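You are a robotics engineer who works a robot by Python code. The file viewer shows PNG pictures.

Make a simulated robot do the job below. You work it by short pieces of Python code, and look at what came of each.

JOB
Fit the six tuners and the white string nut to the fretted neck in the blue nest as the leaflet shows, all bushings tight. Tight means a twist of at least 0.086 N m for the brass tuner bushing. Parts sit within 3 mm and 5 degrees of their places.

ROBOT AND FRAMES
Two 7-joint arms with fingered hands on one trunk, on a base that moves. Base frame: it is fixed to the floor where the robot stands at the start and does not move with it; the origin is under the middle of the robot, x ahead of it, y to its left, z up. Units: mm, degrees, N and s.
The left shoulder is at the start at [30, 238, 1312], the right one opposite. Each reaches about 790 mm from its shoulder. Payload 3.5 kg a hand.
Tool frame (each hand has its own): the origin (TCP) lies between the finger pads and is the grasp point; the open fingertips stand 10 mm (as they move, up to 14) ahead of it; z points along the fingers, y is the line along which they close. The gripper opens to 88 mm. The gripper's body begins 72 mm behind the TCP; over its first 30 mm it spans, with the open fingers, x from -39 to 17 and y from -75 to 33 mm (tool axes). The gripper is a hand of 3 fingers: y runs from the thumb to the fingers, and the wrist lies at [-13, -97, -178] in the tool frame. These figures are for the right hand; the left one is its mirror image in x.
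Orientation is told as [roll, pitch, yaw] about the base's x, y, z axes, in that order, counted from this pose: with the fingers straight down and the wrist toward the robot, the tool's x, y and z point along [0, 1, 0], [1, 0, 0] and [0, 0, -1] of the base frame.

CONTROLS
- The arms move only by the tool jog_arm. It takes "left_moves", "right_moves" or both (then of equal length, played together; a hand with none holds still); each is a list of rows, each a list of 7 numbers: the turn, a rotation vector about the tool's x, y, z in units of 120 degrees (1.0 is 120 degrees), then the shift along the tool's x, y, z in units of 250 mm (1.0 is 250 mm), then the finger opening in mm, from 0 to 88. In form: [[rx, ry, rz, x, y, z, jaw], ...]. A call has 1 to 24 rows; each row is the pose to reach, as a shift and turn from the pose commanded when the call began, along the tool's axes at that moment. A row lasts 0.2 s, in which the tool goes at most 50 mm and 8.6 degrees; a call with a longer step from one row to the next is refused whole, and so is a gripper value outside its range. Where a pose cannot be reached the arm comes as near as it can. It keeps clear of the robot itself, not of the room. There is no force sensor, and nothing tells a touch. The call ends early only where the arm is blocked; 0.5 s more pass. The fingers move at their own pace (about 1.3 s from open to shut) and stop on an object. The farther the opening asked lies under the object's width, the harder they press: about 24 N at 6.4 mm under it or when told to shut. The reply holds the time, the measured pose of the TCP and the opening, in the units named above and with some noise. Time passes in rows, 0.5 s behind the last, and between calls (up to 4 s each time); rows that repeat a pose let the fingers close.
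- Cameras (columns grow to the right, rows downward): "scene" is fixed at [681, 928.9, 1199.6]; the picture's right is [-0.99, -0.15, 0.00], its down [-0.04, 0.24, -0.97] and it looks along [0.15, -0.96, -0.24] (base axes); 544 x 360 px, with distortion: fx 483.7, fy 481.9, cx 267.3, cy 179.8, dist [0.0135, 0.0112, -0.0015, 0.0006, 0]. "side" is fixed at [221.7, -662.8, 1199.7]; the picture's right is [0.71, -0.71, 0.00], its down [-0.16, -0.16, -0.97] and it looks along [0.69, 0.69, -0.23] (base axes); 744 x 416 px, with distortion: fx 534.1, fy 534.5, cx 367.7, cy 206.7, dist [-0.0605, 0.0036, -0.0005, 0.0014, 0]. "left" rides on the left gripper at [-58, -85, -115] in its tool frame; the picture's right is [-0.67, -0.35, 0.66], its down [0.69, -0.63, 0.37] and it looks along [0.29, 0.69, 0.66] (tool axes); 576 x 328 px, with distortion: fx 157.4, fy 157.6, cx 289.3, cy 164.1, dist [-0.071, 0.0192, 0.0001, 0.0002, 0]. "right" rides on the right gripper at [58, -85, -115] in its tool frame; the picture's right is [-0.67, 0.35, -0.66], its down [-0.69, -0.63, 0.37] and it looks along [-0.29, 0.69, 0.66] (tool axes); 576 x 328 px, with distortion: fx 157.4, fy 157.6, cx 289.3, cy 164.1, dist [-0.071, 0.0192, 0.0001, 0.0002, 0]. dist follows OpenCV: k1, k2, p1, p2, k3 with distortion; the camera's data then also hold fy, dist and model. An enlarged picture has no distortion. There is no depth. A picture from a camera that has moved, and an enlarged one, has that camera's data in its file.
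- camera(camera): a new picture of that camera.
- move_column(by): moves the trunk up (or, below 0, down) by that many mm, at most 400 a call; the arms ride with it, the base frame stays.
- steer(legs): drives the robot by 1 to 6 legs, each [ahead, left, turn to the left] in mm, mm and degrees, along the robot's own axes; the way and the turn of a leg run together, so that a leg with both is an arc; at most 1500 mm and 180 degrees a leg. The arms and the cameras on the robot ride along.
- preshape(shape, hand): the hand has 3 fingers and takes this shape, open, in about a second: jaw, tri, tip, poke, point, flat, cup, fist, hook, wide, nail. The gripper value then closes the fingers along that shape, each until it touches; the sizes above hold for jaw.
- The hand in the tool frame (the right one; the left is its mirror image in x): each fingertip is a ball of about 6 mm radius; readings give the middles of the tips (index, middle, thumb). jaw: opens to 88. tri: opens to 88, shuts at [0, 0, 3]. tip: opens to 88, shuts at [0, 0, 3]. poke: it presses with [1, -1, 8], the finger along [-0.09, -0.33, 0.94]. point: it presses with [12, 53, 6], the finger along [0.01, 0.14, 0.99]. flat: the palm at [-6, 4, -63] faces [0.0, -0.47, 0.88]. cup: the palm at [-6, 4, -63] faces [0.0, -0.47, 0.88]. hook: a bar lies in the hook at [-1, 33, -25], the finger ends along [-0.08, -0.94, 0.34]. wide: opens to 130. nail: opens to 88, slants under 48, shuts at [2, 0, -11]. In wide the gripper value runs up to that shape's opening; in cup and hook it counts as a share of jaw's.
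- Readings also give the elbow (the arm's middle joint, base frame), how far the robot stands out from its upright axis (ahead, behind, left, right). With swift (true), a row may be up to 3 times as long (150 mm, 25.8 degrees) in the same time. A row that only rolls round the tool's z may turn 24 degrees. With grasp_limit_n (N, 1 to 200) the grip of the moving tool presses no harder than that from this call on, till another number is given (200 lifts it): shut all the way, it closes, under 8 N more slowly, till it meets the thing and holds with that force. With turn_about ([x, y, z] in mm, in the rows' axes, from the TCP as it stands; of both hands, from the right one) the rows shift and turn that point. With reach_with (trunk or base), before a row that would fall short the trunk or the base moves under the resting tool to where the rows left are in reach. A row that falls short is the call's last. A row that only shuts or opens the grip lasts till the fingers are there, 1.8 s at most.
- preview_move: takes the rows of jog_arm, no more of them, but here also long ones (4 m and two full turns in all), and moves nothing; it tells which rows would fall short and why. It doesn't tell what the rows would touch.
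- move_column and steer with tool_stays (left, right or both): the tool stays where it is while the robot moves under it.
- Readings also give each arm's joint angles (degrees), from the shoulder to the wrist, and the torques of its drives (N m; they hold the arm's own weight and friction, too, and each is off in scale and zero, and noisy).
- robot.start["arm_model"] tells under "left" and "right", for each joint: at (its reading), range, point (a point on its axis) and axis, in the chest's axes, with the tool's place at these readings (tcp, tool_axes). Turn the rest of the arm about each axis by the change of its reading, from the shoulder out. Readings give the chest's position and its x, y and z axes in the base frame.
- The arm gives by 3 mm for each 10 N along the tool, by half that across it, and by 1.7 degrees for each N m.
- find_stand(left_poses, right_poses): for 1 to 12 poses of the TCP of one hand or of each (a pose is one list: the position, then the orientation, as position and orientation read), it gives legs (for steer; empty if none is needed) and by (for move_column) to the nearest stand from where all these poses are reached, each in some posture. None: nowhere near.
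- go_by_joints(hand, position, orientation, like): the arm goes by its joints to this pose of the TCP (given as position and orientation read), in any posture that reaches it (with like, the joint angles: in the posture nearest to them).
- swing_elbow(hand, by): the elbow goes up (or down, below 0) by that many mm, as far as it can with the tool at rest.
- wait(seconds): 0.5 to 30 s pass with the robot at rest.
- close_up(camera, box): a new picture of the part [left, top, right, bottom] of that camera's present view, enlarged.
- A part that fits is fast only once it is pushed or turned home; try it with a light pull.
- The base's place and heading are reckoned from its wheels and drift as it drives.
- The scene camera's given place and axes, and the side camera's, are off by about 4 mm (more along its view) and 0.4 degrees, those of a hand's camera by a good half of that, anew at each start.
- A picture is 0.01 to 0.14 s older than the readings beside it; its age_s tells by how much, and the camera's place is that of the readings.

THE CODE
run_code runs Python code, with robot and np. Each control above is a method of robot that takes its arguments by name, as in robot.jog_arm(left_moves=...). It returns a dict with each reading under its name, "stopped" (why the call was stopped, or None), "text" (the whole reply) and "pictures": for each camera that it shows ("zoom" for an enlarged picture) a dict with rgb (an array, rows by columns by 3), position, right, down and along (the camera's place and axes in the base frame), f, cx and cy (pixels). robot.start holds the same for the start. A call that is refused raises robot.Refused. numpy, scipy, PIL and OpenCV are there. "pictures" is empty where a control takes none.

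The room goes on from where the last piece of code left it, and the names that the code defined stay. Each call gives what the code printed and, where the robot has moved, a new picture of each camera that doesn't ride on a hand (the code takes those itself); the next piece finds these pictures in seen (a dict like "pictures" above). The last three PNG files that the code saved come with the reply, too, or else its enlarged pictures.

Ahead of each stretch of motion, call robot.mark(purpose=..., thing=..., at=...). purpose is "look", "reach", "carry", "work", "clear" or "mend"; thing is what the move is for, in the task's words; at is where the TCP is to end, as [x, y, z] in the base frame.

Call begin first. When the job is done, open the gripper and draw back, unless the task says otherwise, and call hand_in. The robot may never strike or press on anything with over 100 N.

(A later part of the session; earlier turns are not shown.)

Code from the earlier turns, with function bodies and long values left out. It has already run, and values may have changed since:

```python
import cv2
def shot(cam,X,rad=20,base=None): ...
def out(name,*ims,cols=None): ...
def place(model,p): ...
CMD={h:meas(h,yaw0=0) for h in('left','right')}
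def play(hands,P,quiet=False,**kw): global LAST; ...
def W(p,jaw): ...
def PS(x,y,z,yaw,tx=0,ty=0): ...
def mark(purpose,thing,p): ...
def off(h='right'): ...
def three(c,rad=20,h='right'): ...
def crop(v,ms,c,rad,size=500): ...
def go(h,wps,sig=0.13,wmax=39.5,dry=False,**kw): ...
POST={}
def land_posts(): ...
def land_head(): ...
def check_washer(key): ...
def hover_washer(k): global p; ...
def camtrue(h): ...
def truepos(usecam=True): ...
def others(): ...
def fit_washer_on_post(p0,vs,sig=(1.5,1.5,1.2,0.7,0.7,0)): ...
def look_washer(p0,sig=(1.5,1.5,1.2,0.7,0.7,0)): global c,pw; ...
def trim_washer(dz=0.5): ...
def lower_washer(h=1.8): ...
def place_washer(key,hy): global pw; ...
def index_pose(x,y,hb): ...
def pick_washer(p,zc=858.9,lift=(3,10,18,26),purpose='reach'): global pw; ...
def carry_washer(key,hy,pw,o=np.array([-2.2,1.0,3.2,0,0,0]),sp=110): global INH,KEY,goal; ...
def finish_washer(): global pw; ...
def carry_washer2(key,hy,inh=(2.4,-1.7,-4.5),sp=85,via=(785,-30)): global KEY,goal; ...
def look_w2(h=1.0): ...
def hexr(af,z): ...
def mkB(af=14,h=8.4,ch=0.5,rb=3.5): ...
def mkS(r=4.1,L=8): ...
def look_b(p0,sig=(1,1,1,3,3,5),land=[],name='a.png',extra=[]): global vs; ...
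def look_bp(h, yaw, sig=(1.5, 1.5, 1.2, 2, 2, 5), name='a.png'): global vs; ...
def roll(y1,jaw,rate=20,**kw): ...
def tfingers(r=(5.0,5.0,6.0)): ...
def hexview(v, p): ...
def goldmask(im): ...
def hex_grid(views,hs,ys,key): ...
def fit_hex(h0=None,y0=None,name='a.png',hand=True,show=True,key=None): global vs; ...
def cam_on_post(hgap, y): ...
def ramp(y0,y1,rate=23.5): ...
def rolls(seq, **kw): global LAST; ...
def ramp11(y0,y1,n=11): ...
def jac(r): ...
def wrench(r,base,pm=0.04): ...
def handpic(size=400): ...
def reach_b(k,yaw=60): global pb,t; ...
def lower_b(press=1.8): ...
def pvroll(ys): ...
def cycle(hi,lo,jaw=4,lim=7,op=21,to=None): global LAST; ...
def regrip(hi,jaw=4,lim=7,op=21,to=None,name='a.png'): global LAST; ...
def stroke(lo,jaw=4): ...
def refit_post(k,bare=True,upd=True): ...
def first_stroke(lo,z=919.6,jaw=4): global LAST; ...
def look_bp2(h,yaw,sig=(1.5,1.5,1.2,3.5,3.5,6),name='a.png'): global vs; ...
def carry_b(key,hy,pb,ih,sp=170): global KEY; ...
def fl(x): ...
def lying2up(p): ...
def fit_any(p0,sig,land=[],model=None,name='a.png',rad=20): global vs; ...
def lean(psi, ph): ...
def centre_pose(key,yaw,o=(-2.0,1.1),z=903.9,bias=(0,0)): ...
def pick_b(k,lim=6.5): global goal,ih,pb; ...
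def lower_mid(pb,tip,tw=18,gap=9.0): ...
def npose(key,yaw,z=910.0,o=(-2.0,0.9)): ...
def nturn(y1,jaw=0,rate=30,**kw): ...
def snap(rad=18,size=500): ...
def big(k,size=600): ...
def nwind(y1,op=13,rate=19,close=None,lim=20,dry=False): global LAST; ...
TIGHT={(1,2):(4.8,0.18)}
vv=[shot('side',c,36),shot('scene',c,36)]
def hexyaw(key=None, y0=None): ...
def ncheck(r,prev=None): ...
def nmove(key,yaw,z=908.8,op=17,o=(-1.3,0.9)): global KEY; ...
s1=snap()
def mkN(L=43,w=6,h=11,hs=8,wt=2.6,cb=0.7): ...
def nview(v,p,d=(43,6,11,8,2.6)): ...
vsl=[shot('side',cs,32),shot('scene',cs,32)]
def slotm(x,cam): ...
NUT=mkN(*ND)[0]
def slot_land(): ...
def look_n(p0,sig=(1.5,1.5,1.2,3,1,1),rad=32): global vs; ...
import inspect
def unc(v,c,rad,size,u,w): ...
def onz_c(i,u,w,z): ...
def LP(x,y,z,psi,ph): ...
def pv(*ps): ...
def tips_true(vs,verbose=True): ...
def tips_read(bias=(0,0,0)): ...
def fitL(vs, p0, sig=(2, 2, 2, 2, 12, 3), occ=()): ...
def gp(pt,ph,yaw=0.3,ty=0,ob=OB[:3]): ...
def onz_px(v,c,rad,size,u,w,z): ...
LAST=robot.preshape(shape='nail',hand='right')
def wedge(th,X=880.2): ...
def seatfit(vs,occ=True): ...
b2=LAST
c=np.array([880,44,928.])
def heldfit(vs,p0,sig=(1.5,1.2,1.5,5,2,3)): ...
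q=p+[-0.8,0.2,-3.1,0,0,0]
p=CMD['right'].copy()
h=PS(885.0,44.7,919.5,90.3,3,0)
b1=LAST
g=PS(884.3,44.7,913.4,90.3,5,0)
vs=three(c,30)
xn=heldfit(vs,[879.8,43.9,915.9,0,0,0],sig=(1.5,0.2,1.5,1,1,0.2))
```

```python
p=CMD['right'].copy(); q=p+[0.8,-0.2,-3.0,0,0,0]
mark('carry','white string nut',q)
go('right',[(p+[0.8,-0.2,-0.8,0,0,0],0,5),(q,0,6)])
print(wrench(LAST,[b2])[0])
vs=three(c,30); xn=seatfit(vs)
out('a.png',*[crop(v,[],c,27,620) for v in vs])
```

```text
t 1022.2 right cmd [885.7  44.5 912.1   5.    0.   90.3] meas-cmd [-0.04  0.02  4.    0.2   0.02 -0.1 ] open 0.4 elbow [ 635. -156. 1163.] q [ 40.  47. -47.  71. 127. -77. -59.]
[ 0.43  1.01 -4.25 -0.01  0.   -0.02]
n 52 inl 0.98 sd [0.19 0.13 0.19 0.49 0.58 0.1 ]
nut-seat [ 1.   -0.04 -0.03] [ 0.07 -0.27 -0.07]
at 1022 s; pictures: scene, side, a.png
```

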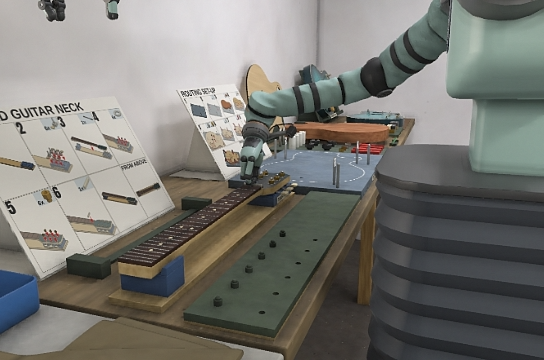

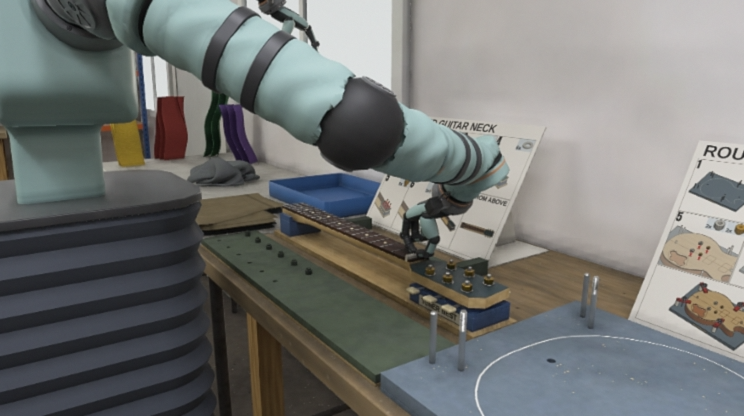

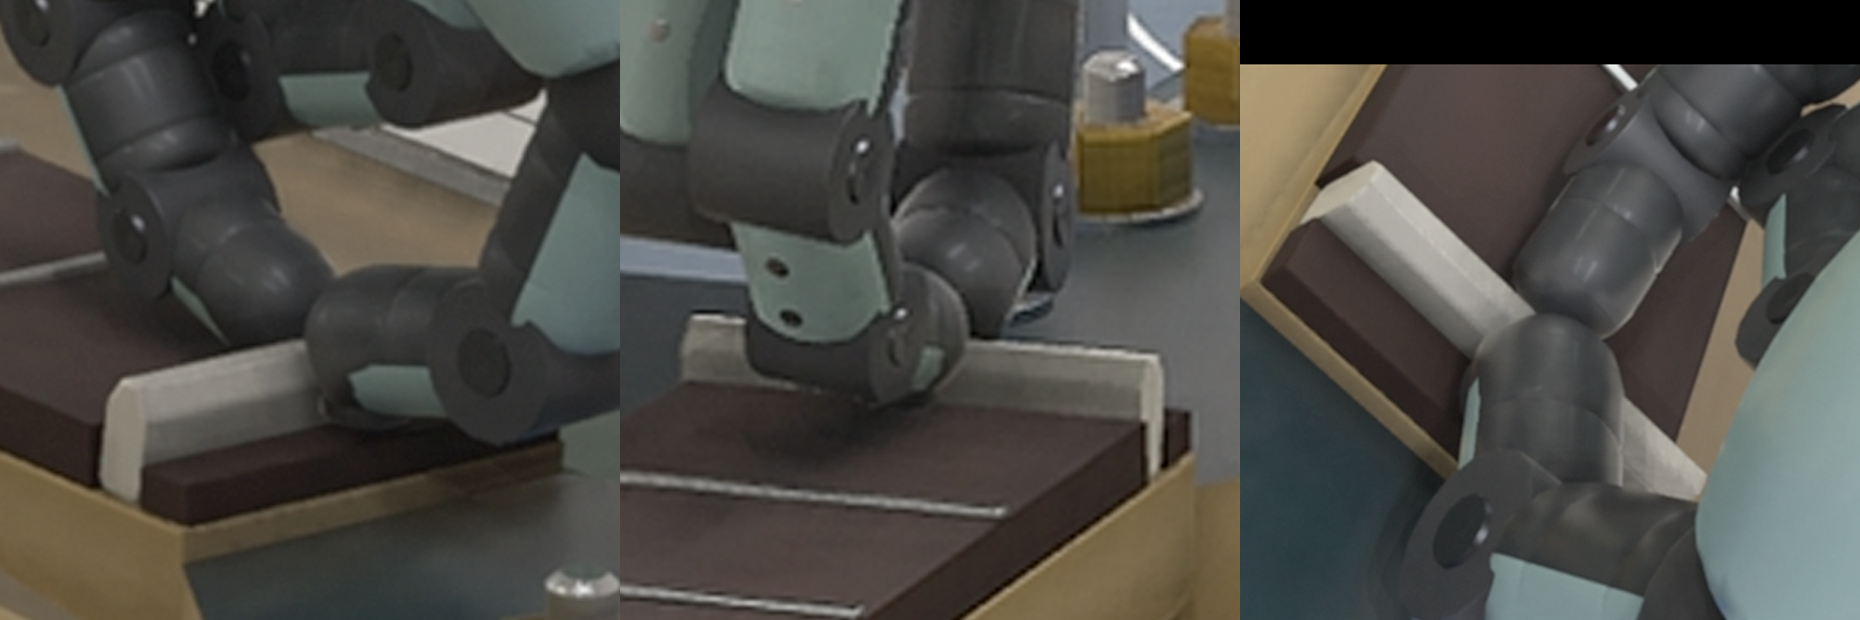

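```python
p=CMD['right'].copy(); q=p+[-0.7,0.3,0.7,0,0,0]
mark('clear','white string nut',q+[0,0,22,0,0,0])
go('right',[(q,0,4),(q,0,4,0.2),(q,12,10,0.45),(q+[0,0,22,0,0,0],20,35)])
vs=three(c,30); xn=heldfit(vs,[880.2,43.93,914.9,0,0,0],sig=(1.5,0.3,1,3,1,0.4))
cn=np.array([859,44,919.5])
out('a.png',*[crop(v,[place(NUT,xn)],c,27,620) for v in vs],*[crop(shot(k,cn,12),[],cn,10,620) for k in('side','scene','right')],cols=3)
```

```text
t 1024.8 right cmd [885.   44.8 934.8   5.    0.   90.3] meas-cmd [-1.63 -0.52  1.6   0.2  -0.08 -0.1 ] open 20.1 elbow [ 632. -165. 1167.] q [ 41.  50. -47.  75. 127. -77. -56.]
n 115 inl 0.97 sd [0.17 0.23 0.09 1.99 0.33 0.34]
nut-seat [ 0.3   0.17 -0.05] [-1.15 -0.02 -0.05]
at 1025 s; pictures: scene, side, a.png
```

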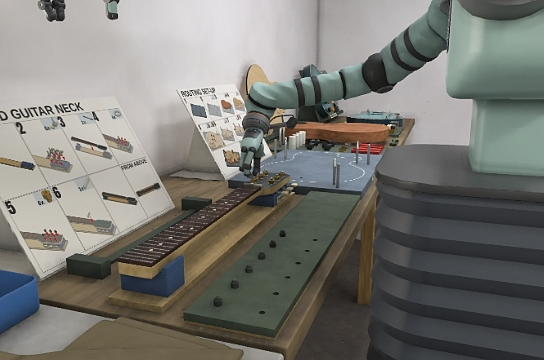

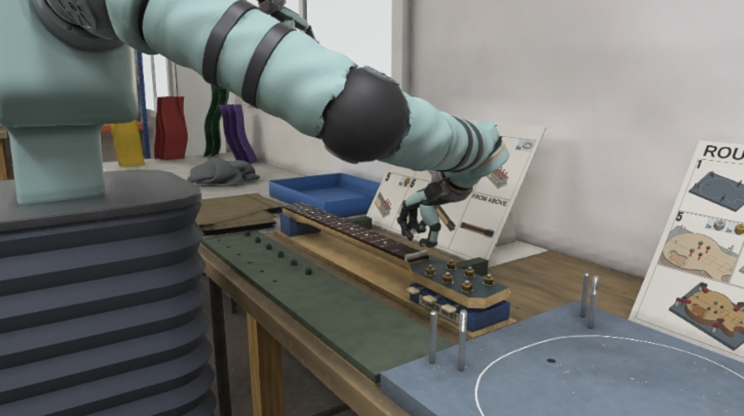

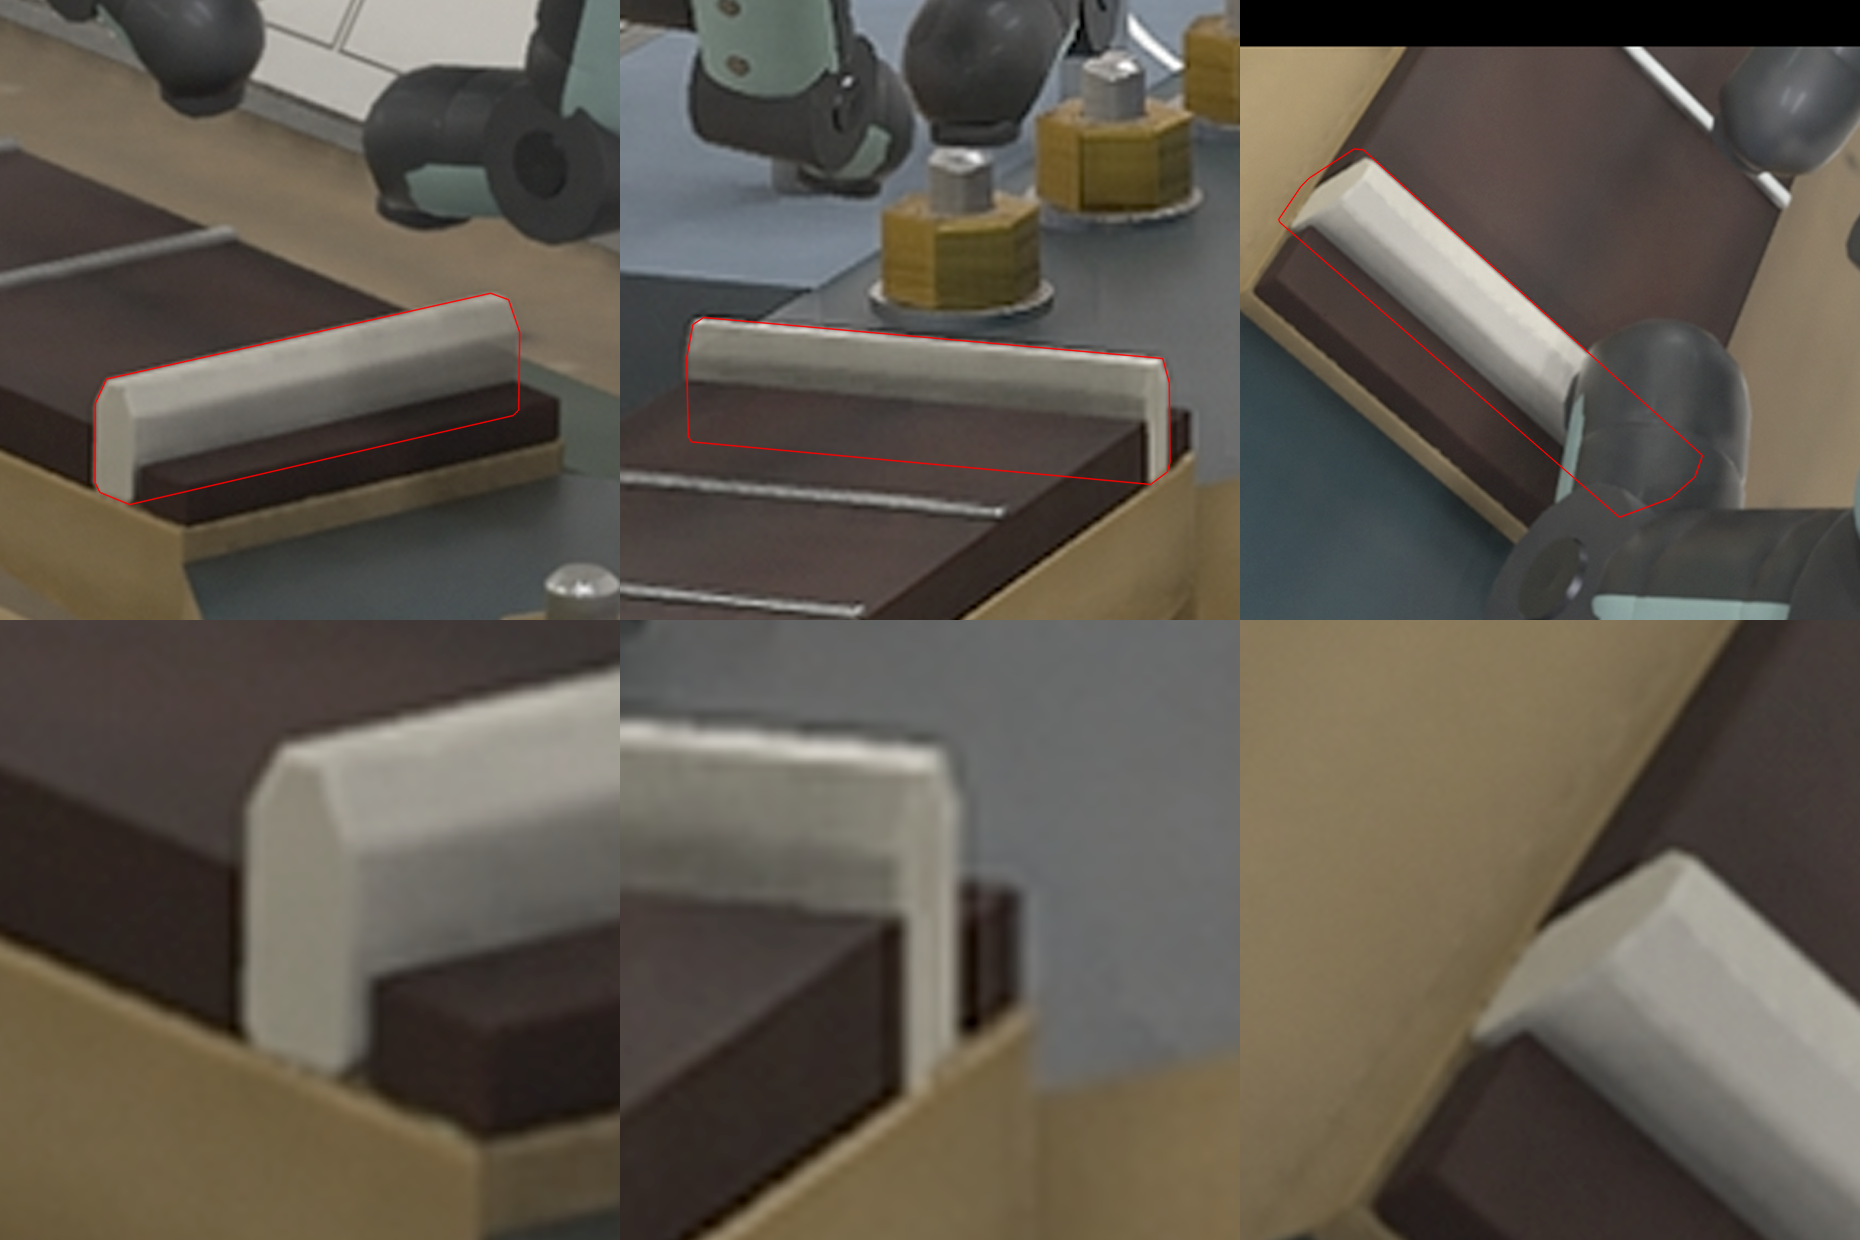

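```python
e=PS(775,10,1060,25)
wp=[(PS(875,43,975,82,3,0),45,130),(e,80,170)]
t_=go('right',wp,dry=True).split('\n')[0]; print(t_); assert 'every row' in t_
mark('clear','fretted neck',e)
go('right',wp,grasp_limit_n=200)
ch=np.array([880,-40,912.]); 
out('a.png',crop(shot('side',ch,105),[],ch,100,900),crop(shot('scene',ch,75),[],ch,72,900))
out('b.png',crop(shot('right',ch,115),[],ch,112,1000))
print(TIGHT, POST)
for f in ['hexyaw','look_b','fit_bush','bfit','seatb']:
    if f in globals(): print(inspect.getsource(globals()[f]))
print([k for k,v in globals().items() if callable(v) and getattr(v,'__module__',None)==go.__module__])
```

```text
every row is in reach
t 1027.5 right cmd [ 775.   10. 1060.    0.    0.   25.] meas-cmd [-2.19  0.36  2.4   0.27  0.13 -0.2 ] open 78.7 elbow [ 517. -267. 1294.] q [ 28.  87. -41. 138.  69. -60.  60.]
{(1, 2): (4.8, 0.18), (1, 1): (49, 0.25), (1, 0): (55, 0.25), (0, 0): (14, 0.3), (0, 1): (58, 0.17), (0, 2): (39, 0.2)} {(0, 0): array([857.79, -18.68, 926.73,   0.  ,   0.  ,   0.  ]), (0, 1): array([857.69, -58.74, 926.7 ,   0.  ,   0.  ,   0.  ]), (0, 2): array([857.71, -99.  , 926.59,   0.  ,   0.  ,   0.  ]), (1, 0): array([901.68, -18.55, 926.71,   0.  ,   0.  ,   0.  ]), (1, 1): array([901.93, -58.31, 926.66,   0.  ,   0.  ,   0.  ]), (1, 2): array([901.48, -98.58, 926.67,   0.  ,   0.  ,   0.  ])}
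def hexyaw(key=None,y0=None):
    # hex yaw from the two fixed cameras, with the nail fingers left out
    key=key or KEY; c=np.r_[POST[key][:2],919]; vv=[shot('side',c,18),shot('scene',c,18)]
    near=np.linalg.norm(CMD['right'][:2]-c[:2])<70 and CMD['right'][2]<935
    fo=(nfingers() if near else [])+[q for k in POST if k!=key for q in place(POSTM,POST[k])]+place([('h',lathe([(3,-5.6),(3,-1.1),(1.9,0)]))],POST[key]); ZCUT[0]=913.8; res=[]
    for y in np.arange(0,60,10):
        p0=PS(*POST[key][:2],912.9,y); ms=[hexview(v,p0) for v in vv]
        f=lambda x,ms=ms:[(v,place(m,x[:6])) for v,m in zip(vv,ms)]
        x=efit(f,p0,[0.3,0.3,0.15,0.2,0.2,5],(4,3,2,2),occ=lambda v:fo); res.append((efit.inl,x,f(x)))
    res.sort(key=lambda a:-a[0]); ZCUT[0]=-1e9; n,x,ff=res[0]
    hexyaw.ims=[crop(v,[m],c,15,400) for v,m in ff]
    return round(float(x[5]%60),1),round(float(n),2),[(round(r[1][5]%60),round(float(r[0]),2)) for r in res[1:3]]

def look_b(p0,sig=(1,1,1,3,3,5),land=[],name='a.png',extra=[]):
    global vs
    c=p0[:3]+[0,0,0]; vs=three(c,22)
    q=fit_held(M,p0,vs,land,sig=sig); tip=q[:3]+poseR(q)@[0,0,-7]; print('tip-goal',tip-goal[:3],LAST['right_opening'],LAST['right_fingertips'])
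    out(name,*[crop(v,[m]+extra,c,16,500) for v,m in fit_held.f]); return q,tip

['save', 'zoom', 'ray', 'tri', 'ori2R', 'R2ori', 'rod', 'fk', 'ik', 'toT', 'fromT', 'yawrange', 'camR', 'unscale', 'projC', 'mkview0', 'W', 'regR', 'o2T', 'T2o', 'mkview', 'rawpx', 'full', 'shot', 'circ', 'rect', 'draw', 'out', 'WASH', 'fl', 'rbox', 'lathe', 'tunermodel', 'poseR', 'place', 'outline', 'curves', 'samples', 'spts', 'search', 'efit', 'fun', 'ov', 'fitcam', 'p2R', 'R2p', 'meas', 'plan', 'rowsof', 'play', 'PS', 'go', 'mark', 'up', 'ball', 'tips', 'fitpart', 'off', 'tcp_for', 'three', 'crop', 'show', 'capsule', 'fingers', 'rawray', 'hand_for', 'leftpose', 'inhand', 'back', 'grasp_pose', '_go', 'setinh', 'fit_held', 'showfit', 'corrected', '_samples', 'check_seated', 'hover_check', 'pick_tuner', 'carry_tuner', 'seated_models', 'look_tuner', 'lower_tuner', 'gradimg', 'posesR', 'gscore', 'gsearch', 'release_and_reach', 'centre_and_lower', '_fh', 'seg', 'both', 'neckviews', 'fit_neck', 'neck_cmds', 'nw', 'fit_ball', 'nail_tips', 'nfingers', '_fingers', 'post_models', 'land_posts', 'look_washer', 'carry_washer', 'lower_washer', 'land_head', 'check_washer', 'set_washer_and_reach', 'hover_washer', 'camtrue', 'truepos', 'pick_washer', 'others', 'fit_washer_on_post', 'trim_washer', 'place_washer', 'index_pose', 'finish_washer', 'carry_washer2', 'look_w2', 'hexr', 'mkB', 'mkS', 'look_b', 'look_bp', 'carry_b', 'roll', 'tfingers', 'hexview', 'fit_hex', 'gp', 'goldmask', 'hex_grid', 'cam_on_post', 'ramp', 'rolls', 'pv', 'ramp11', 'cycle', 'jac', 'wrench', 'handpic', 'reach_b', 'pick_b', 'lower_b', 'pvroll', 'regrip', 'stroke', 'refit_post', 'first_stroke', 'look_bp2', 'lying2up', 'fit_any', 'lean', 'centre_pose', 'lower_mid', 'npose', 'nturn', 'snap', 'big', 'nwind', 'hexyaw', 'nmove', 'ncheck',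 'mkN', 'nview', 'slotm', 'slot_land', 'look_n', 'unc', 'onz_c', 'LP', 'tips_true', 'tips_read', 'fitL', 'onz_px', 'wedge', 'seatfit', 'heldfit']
at 1027 s; pictures: scene, side, a.png, b.png
```

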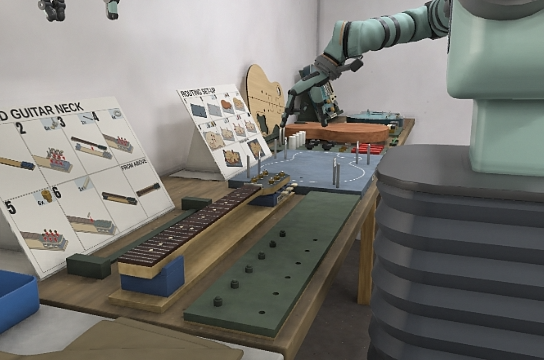

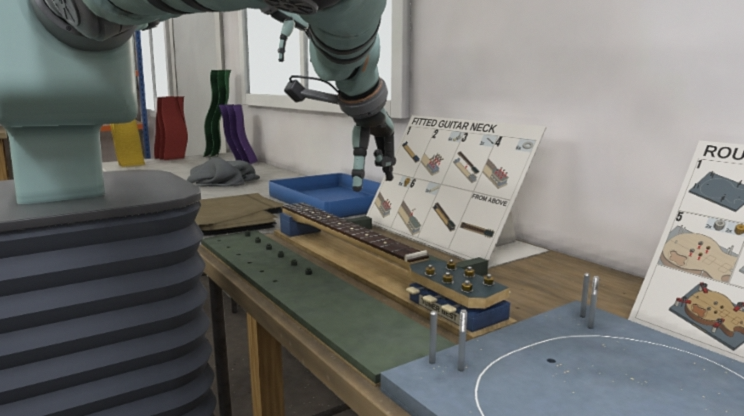

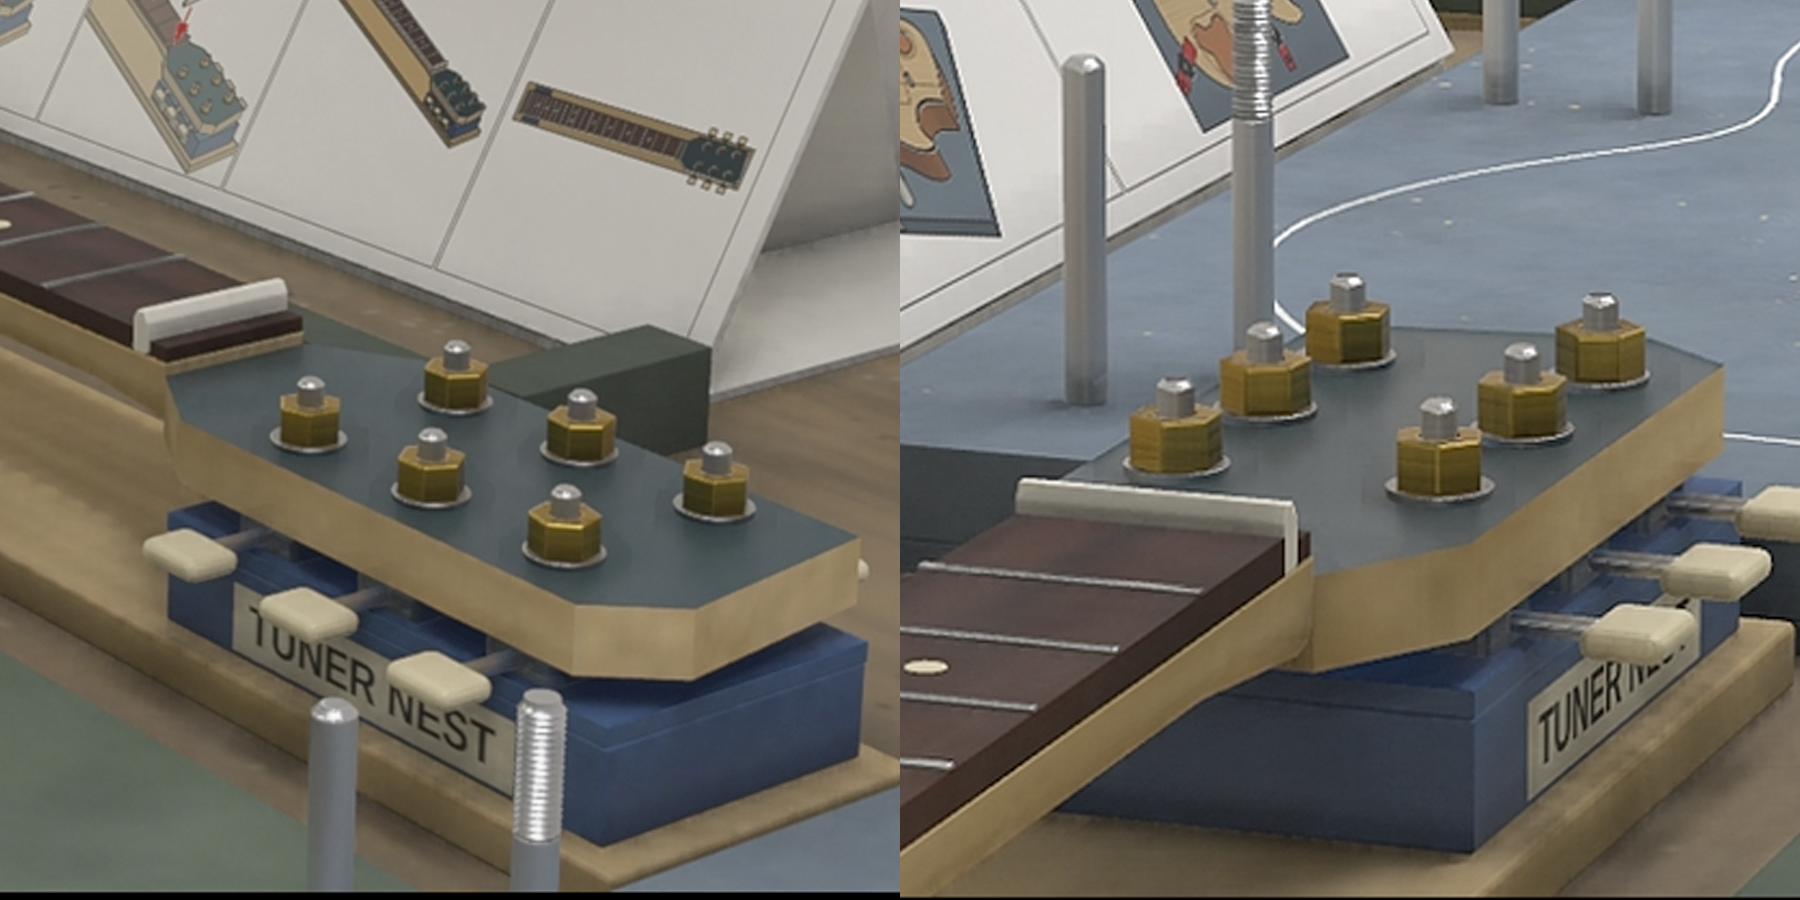

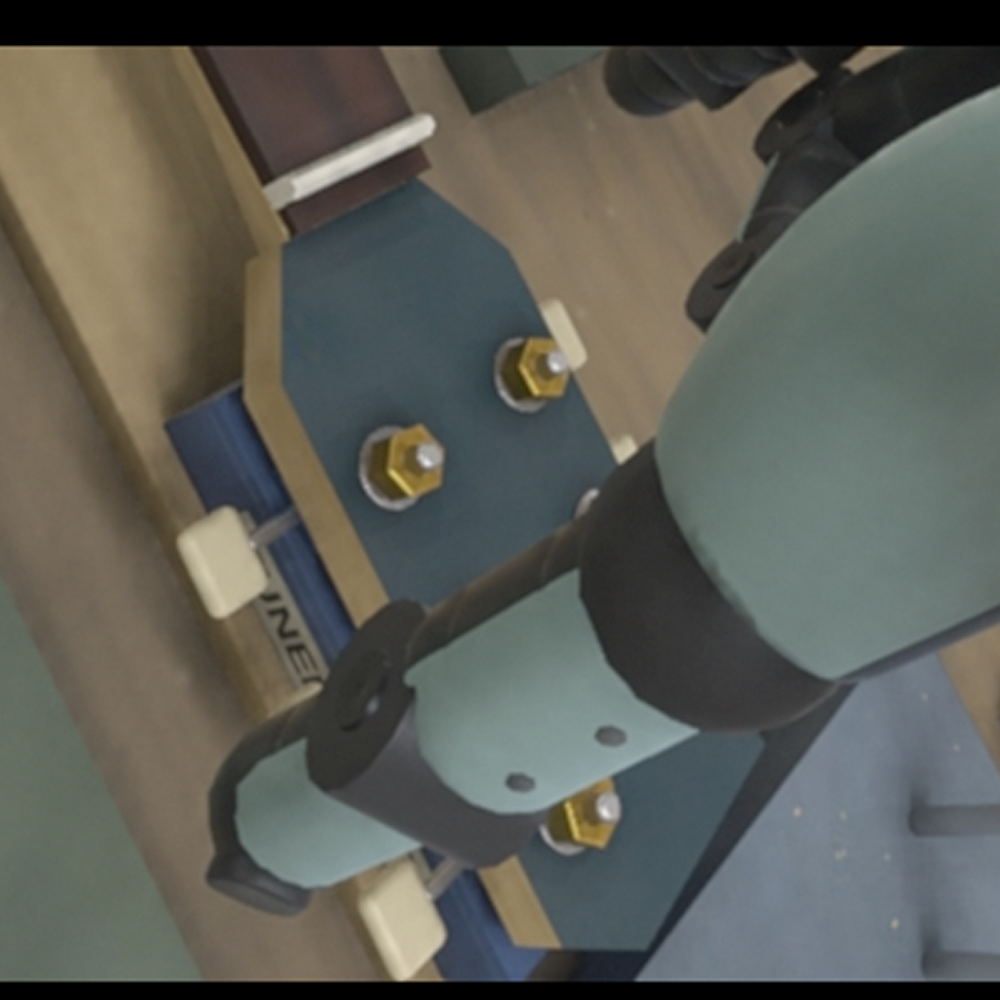

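```python
for k in sorted(POST): print(k,TIGHT[k],hexyaw(k))
vs=[shot('side',c,30),shot('scene',c,30)]; xn=heldfit(vs,[880.2,43.93,914.9,0,0,0],sig=(1.5,0.3,1,3,1,0.4))
ims=[]
for cam in('side','scene'):
    a=np.asarray(robot.start['pictures'][cam]['rgb']).astype(np.uint8); b=np.asarray(robot.camera(camera=cam)['pictures'][cam]['rgb']).astype(np.uint8)
    s=900/a.shape[1]; ims+=[cv2.resize(i,None,fx=s,fy=s,interpolation=cv2.INTER_CUBIC) for i in(a,b)]
out('a.png',*ims,cols=2)
```

```text
(0, 0) (14, 0.3) (20.7, 0.81, [(20, 0.8), (16, 0.7)])
(0, 1) (58, 0.17) (4.2, 0.73, [(8, 0.68), (60, 0.59)])
(0, 2) (39, 0.2) (46.7, 0.66, [(43, 0.66), (31, 0.61)])
(1, 0) (55, 0.25) (0.9, 0.81, [(59, 0.81), (5, 0.77)])
(1, 1) (49, 0.25) (0.7, 0.67, [(53, 0.64), (57, 0.62)])
(1, 2) (4.8, 0.18) (9.0, 0.82, [(8, 0.77), (14, 0.66)])
n 115 inl 0.98 sd [0.17 0.23 0.08 1.98 0.33 0.34]
nut-seat [ 0.27  0.17 -0.06] [-1.29 -0.01  0.  ]
at 1027 s; pictures: a.png
```

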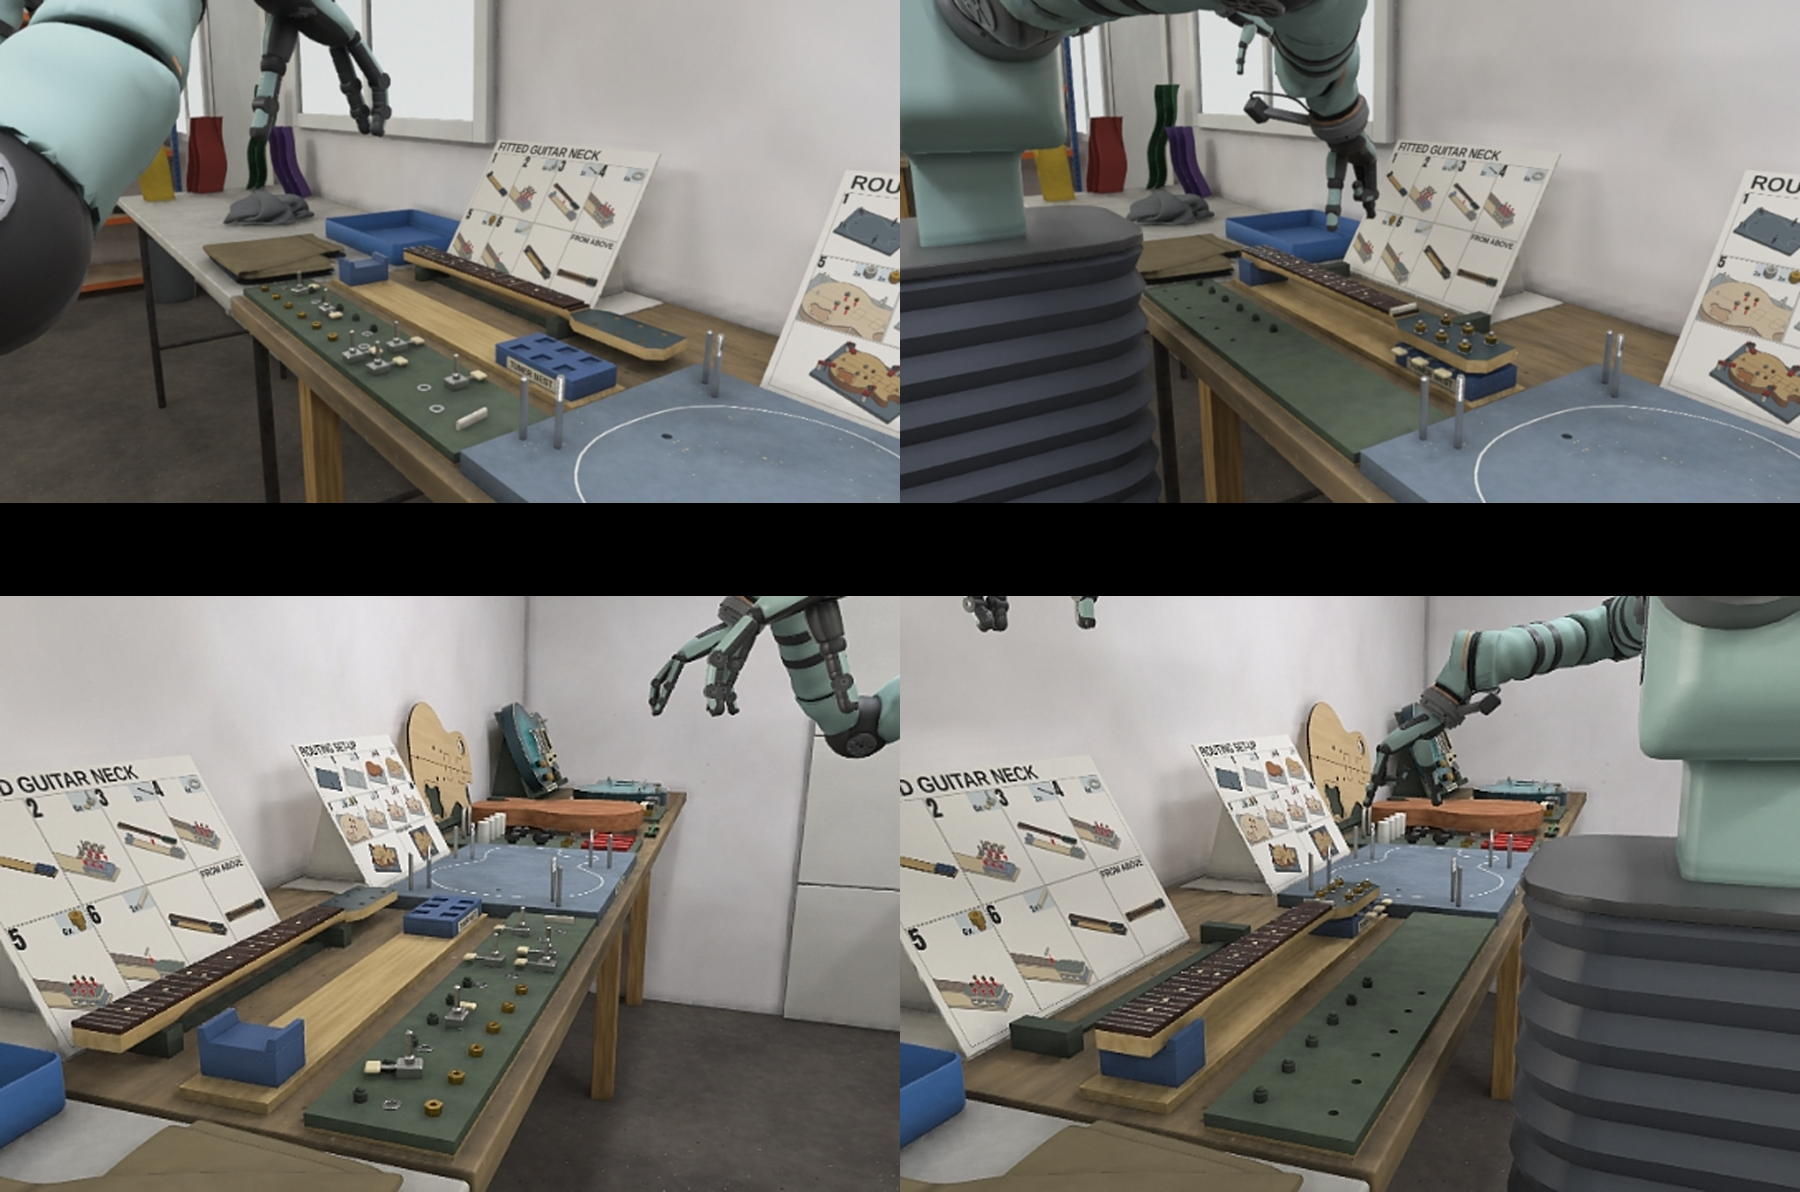

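```python
import linecache,re
keys=sorted([k for k in linecache.cache if re.fullmatch(r'code\d+',k)],key=lambda k:int(k[4:]))
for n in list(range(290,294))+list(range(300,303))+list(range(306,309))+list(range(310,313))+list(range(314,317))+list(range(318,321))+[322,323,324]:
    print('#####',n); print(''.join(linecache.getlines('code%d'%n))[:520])
def isim(a): return isinstance(a,np.ndarray) and a.ndim==3 and a.shape[2]==3 and a.shape[0]>100
for k,v in list(globals().items()):
    if isim(v): print(k,v.shape)
    elif isinstance(v,(list,tuple)) and len(v) and isim(v[0]): print(k,'list',len(v),v[0].shape)
    elif isinstance(v,(list,tuple)) and len(v) and hasattr(v[0],'rgb') : print(k,'views',[a.cam for a in v])
    elif hasattr(v,'rgb') and hasattr(v,'cam'): print(k,'view',v.cam)
```

```text
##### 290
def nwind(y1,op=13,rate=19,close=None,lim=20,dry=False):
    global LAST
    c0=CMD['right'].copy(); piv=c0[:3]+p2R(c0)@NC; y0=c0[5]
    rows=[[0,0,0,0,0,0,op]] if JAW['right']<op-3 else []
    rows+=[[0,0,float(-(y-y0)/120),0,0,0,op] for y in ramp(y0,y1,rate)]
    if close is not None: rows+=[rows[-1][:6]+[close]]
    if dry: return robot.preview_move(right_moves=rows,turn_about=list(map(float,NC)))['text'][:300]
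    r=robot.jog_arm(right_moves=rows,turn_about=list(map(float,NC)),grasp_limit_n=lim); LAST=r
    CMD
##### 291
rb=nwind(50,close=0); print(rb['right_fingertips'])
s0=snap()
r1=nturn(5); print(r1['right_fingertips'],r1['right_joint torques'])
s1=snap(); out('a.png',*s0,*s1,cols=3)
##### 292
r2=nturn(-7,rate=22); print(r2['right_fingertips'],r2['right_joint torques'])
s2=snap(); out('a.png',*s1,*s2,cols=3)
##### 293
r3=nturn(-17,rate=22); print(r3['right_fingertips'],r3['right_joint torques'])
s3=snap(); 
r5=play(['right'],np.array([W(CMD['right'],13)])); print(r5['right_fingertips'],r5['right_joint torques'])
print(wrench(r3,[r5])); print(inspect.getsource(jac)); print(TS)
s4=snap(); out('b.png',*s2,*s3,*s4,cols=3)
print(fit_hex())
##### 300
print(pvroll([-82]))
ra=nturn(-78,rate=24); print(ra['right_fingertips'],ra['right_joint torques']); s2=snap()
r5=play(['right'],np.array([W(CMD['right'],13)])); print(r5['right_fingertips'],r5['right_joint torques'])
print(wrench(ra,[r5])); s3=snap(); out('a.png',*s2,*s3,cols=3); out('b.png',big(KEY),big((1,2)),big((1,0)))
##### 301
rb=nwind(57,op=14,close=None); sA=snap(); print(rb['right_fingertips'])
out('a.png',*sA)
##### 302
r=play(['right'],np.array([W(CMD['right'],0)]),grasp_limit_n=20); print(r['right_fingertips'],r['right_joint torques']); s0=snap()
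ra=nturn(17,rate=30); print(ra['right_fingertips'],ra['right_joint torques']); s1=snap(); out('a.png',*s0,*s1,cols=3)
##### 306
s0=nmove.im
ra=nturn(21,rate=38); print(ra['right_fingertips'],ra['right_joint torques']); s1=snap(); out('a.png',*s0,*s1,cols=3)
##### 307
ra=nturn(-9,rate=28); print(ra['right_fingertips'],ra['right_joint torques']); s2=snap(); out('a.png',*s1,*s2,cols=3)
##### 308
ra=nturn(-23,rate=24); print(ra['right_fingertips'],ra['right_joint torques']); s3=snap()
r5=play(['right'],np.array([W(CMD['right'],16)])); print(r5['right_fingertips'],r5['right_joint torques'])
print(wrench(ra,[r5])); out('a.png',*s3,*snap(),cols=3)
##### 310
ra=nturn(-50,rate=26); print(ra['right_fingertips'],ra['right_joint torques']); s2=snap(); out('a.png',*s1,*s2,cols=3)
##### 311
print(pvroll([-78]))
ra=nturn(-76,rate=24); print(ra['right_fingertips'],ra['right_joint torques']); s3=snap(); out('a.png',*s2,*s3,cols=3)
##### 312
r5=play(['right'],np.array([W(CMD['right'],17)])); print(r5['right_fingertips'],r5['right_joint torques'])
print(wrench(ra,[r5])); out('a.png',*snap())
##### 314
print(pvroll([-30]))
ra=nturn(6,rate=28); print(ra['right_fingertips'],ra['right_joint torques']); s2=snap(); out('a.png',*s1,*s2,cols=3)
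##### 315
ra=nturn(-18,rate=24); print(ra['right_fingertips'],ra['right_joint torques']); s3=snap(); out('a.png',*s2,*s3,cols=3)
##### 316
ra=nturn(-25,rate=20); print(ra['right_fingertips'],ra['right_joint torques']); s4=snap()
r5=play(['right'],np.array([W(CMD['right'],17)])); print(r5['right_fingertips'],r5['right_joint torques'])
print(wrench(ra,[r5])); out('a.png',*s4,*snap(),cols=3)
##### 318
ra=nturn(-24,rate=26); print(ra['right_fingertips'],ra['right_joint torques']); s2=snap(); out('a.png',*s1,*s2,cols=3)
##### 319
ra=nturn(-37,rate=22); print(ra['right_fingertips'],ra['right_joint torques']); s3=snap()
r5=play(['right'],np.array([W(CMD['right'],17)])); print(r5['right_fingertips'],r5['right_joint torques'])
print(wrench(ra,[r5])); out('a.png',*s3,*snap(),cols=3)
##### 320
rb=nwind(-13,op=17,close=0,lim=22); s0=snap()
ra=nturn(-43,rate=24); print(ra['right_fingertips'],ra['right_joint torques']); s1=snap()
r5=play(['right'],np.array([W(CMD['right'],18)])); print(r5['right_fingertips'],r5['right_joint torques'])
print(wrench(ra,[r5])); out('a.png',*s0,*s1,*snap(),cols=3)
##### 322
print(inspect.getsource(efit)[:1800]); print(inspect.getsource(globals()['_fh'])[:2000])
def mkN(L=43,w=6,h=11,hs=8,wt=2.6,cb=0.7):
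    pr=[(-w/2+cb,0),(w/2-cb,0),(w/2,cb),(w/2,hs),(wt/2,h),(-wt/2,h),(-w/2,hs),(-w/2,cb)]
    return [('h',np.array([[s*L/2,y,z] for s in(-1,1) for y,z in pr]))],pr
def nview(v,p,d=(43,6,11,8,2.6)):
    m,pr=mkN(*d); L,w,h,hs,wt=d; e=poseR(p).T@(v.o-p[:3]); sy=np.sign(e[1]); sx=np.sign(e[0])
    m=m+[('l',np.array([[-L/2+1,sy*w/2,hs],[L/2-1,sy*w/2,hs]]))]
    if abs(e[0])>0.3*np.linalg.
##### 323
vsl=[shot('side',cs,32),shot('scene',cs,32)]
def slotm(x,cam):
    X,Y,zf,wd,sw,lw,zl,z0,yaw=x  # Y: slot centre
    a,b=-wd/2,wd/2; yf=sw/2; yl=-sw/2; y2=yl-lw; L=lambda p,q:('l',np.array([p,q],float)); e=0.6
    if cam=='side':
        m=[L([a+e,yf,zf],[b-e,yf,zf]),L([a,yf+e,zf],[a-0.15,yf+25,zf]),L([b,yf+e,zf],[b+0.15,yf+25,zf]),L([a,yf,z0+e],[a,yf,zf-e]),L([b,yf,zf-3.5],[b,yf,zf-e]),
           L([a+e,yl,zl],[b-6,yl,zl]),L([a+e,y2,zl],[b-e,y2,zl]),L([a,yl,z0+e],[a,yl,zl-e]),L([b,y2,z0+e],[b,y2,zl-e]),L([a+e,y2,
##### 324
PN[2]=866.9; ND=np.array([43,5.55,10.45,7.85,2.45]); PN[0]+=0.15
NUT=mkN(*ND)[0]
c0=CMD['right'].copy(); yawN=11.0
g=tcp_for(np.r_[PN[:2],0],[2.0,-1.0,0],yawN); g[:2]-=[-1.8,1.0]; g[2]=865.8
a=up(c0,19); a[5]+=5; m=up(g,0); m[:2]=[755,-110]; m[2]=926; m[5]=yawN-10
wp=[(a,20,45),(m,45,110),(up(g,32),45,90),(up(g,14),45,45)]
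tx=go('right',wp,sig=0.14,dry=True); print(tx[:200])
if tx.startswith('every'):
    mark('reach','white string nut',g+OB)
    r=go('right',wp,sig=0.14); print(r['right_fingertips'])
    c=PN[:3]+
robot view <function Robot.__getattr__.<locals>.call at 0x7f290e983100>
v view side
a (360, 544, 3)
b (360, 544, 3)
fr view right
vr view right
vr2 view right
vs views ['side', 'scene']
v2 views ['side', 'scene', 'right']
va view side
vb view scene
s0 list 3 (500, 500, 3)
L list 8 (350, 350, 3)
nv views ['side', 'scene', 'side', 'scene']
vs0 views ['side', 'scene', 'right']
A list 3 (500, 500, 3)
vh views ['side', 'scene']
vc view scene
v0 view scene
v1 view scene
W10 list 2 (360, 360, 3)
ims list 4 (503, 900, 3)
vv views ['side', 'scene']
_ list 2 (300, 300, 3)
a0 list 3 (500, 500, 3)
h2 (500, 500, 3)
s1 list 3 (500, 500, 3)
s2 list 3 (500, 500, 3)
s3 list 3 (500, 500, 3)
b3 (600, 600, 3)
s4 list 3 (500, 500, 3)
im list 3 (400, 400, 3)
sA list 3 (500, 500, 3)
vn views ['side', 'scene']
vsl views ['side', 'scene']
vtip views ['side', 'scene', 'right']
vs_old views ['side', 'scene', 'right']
at 1027 s; pictures: none, as the robot has not moved
```

```python
def pair(vold,k,rad=11,size=360):
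    cc=np.r_[POST[k][:2],918.5]; vn_=shot(vold.cam,cc,20)
    return crop(vold,[],cc,rad,size),crop(vn_,[],cc,rad,size)
prs=[pair(vv[0],(1,2)),pair(vv[1],(1,2)),pair(vsl[0],(0,0)),pair(vsl[1],(1,0)),pair(vsl[1],(1,1))]
out('a.png',*[p_[0] for p_ in prs],*[p_[1] for p_ in prs],cols=5)
cc=np.r_[POST[(0,2)][:2],920]; now=[crop(shot(k,cc,20),[],cc,18,500) for k in('side','scene')]
out('b.png',*s1[:2],*now,cols=2)
```

```text
at 1027 s; pictures: a.png, b.png
```

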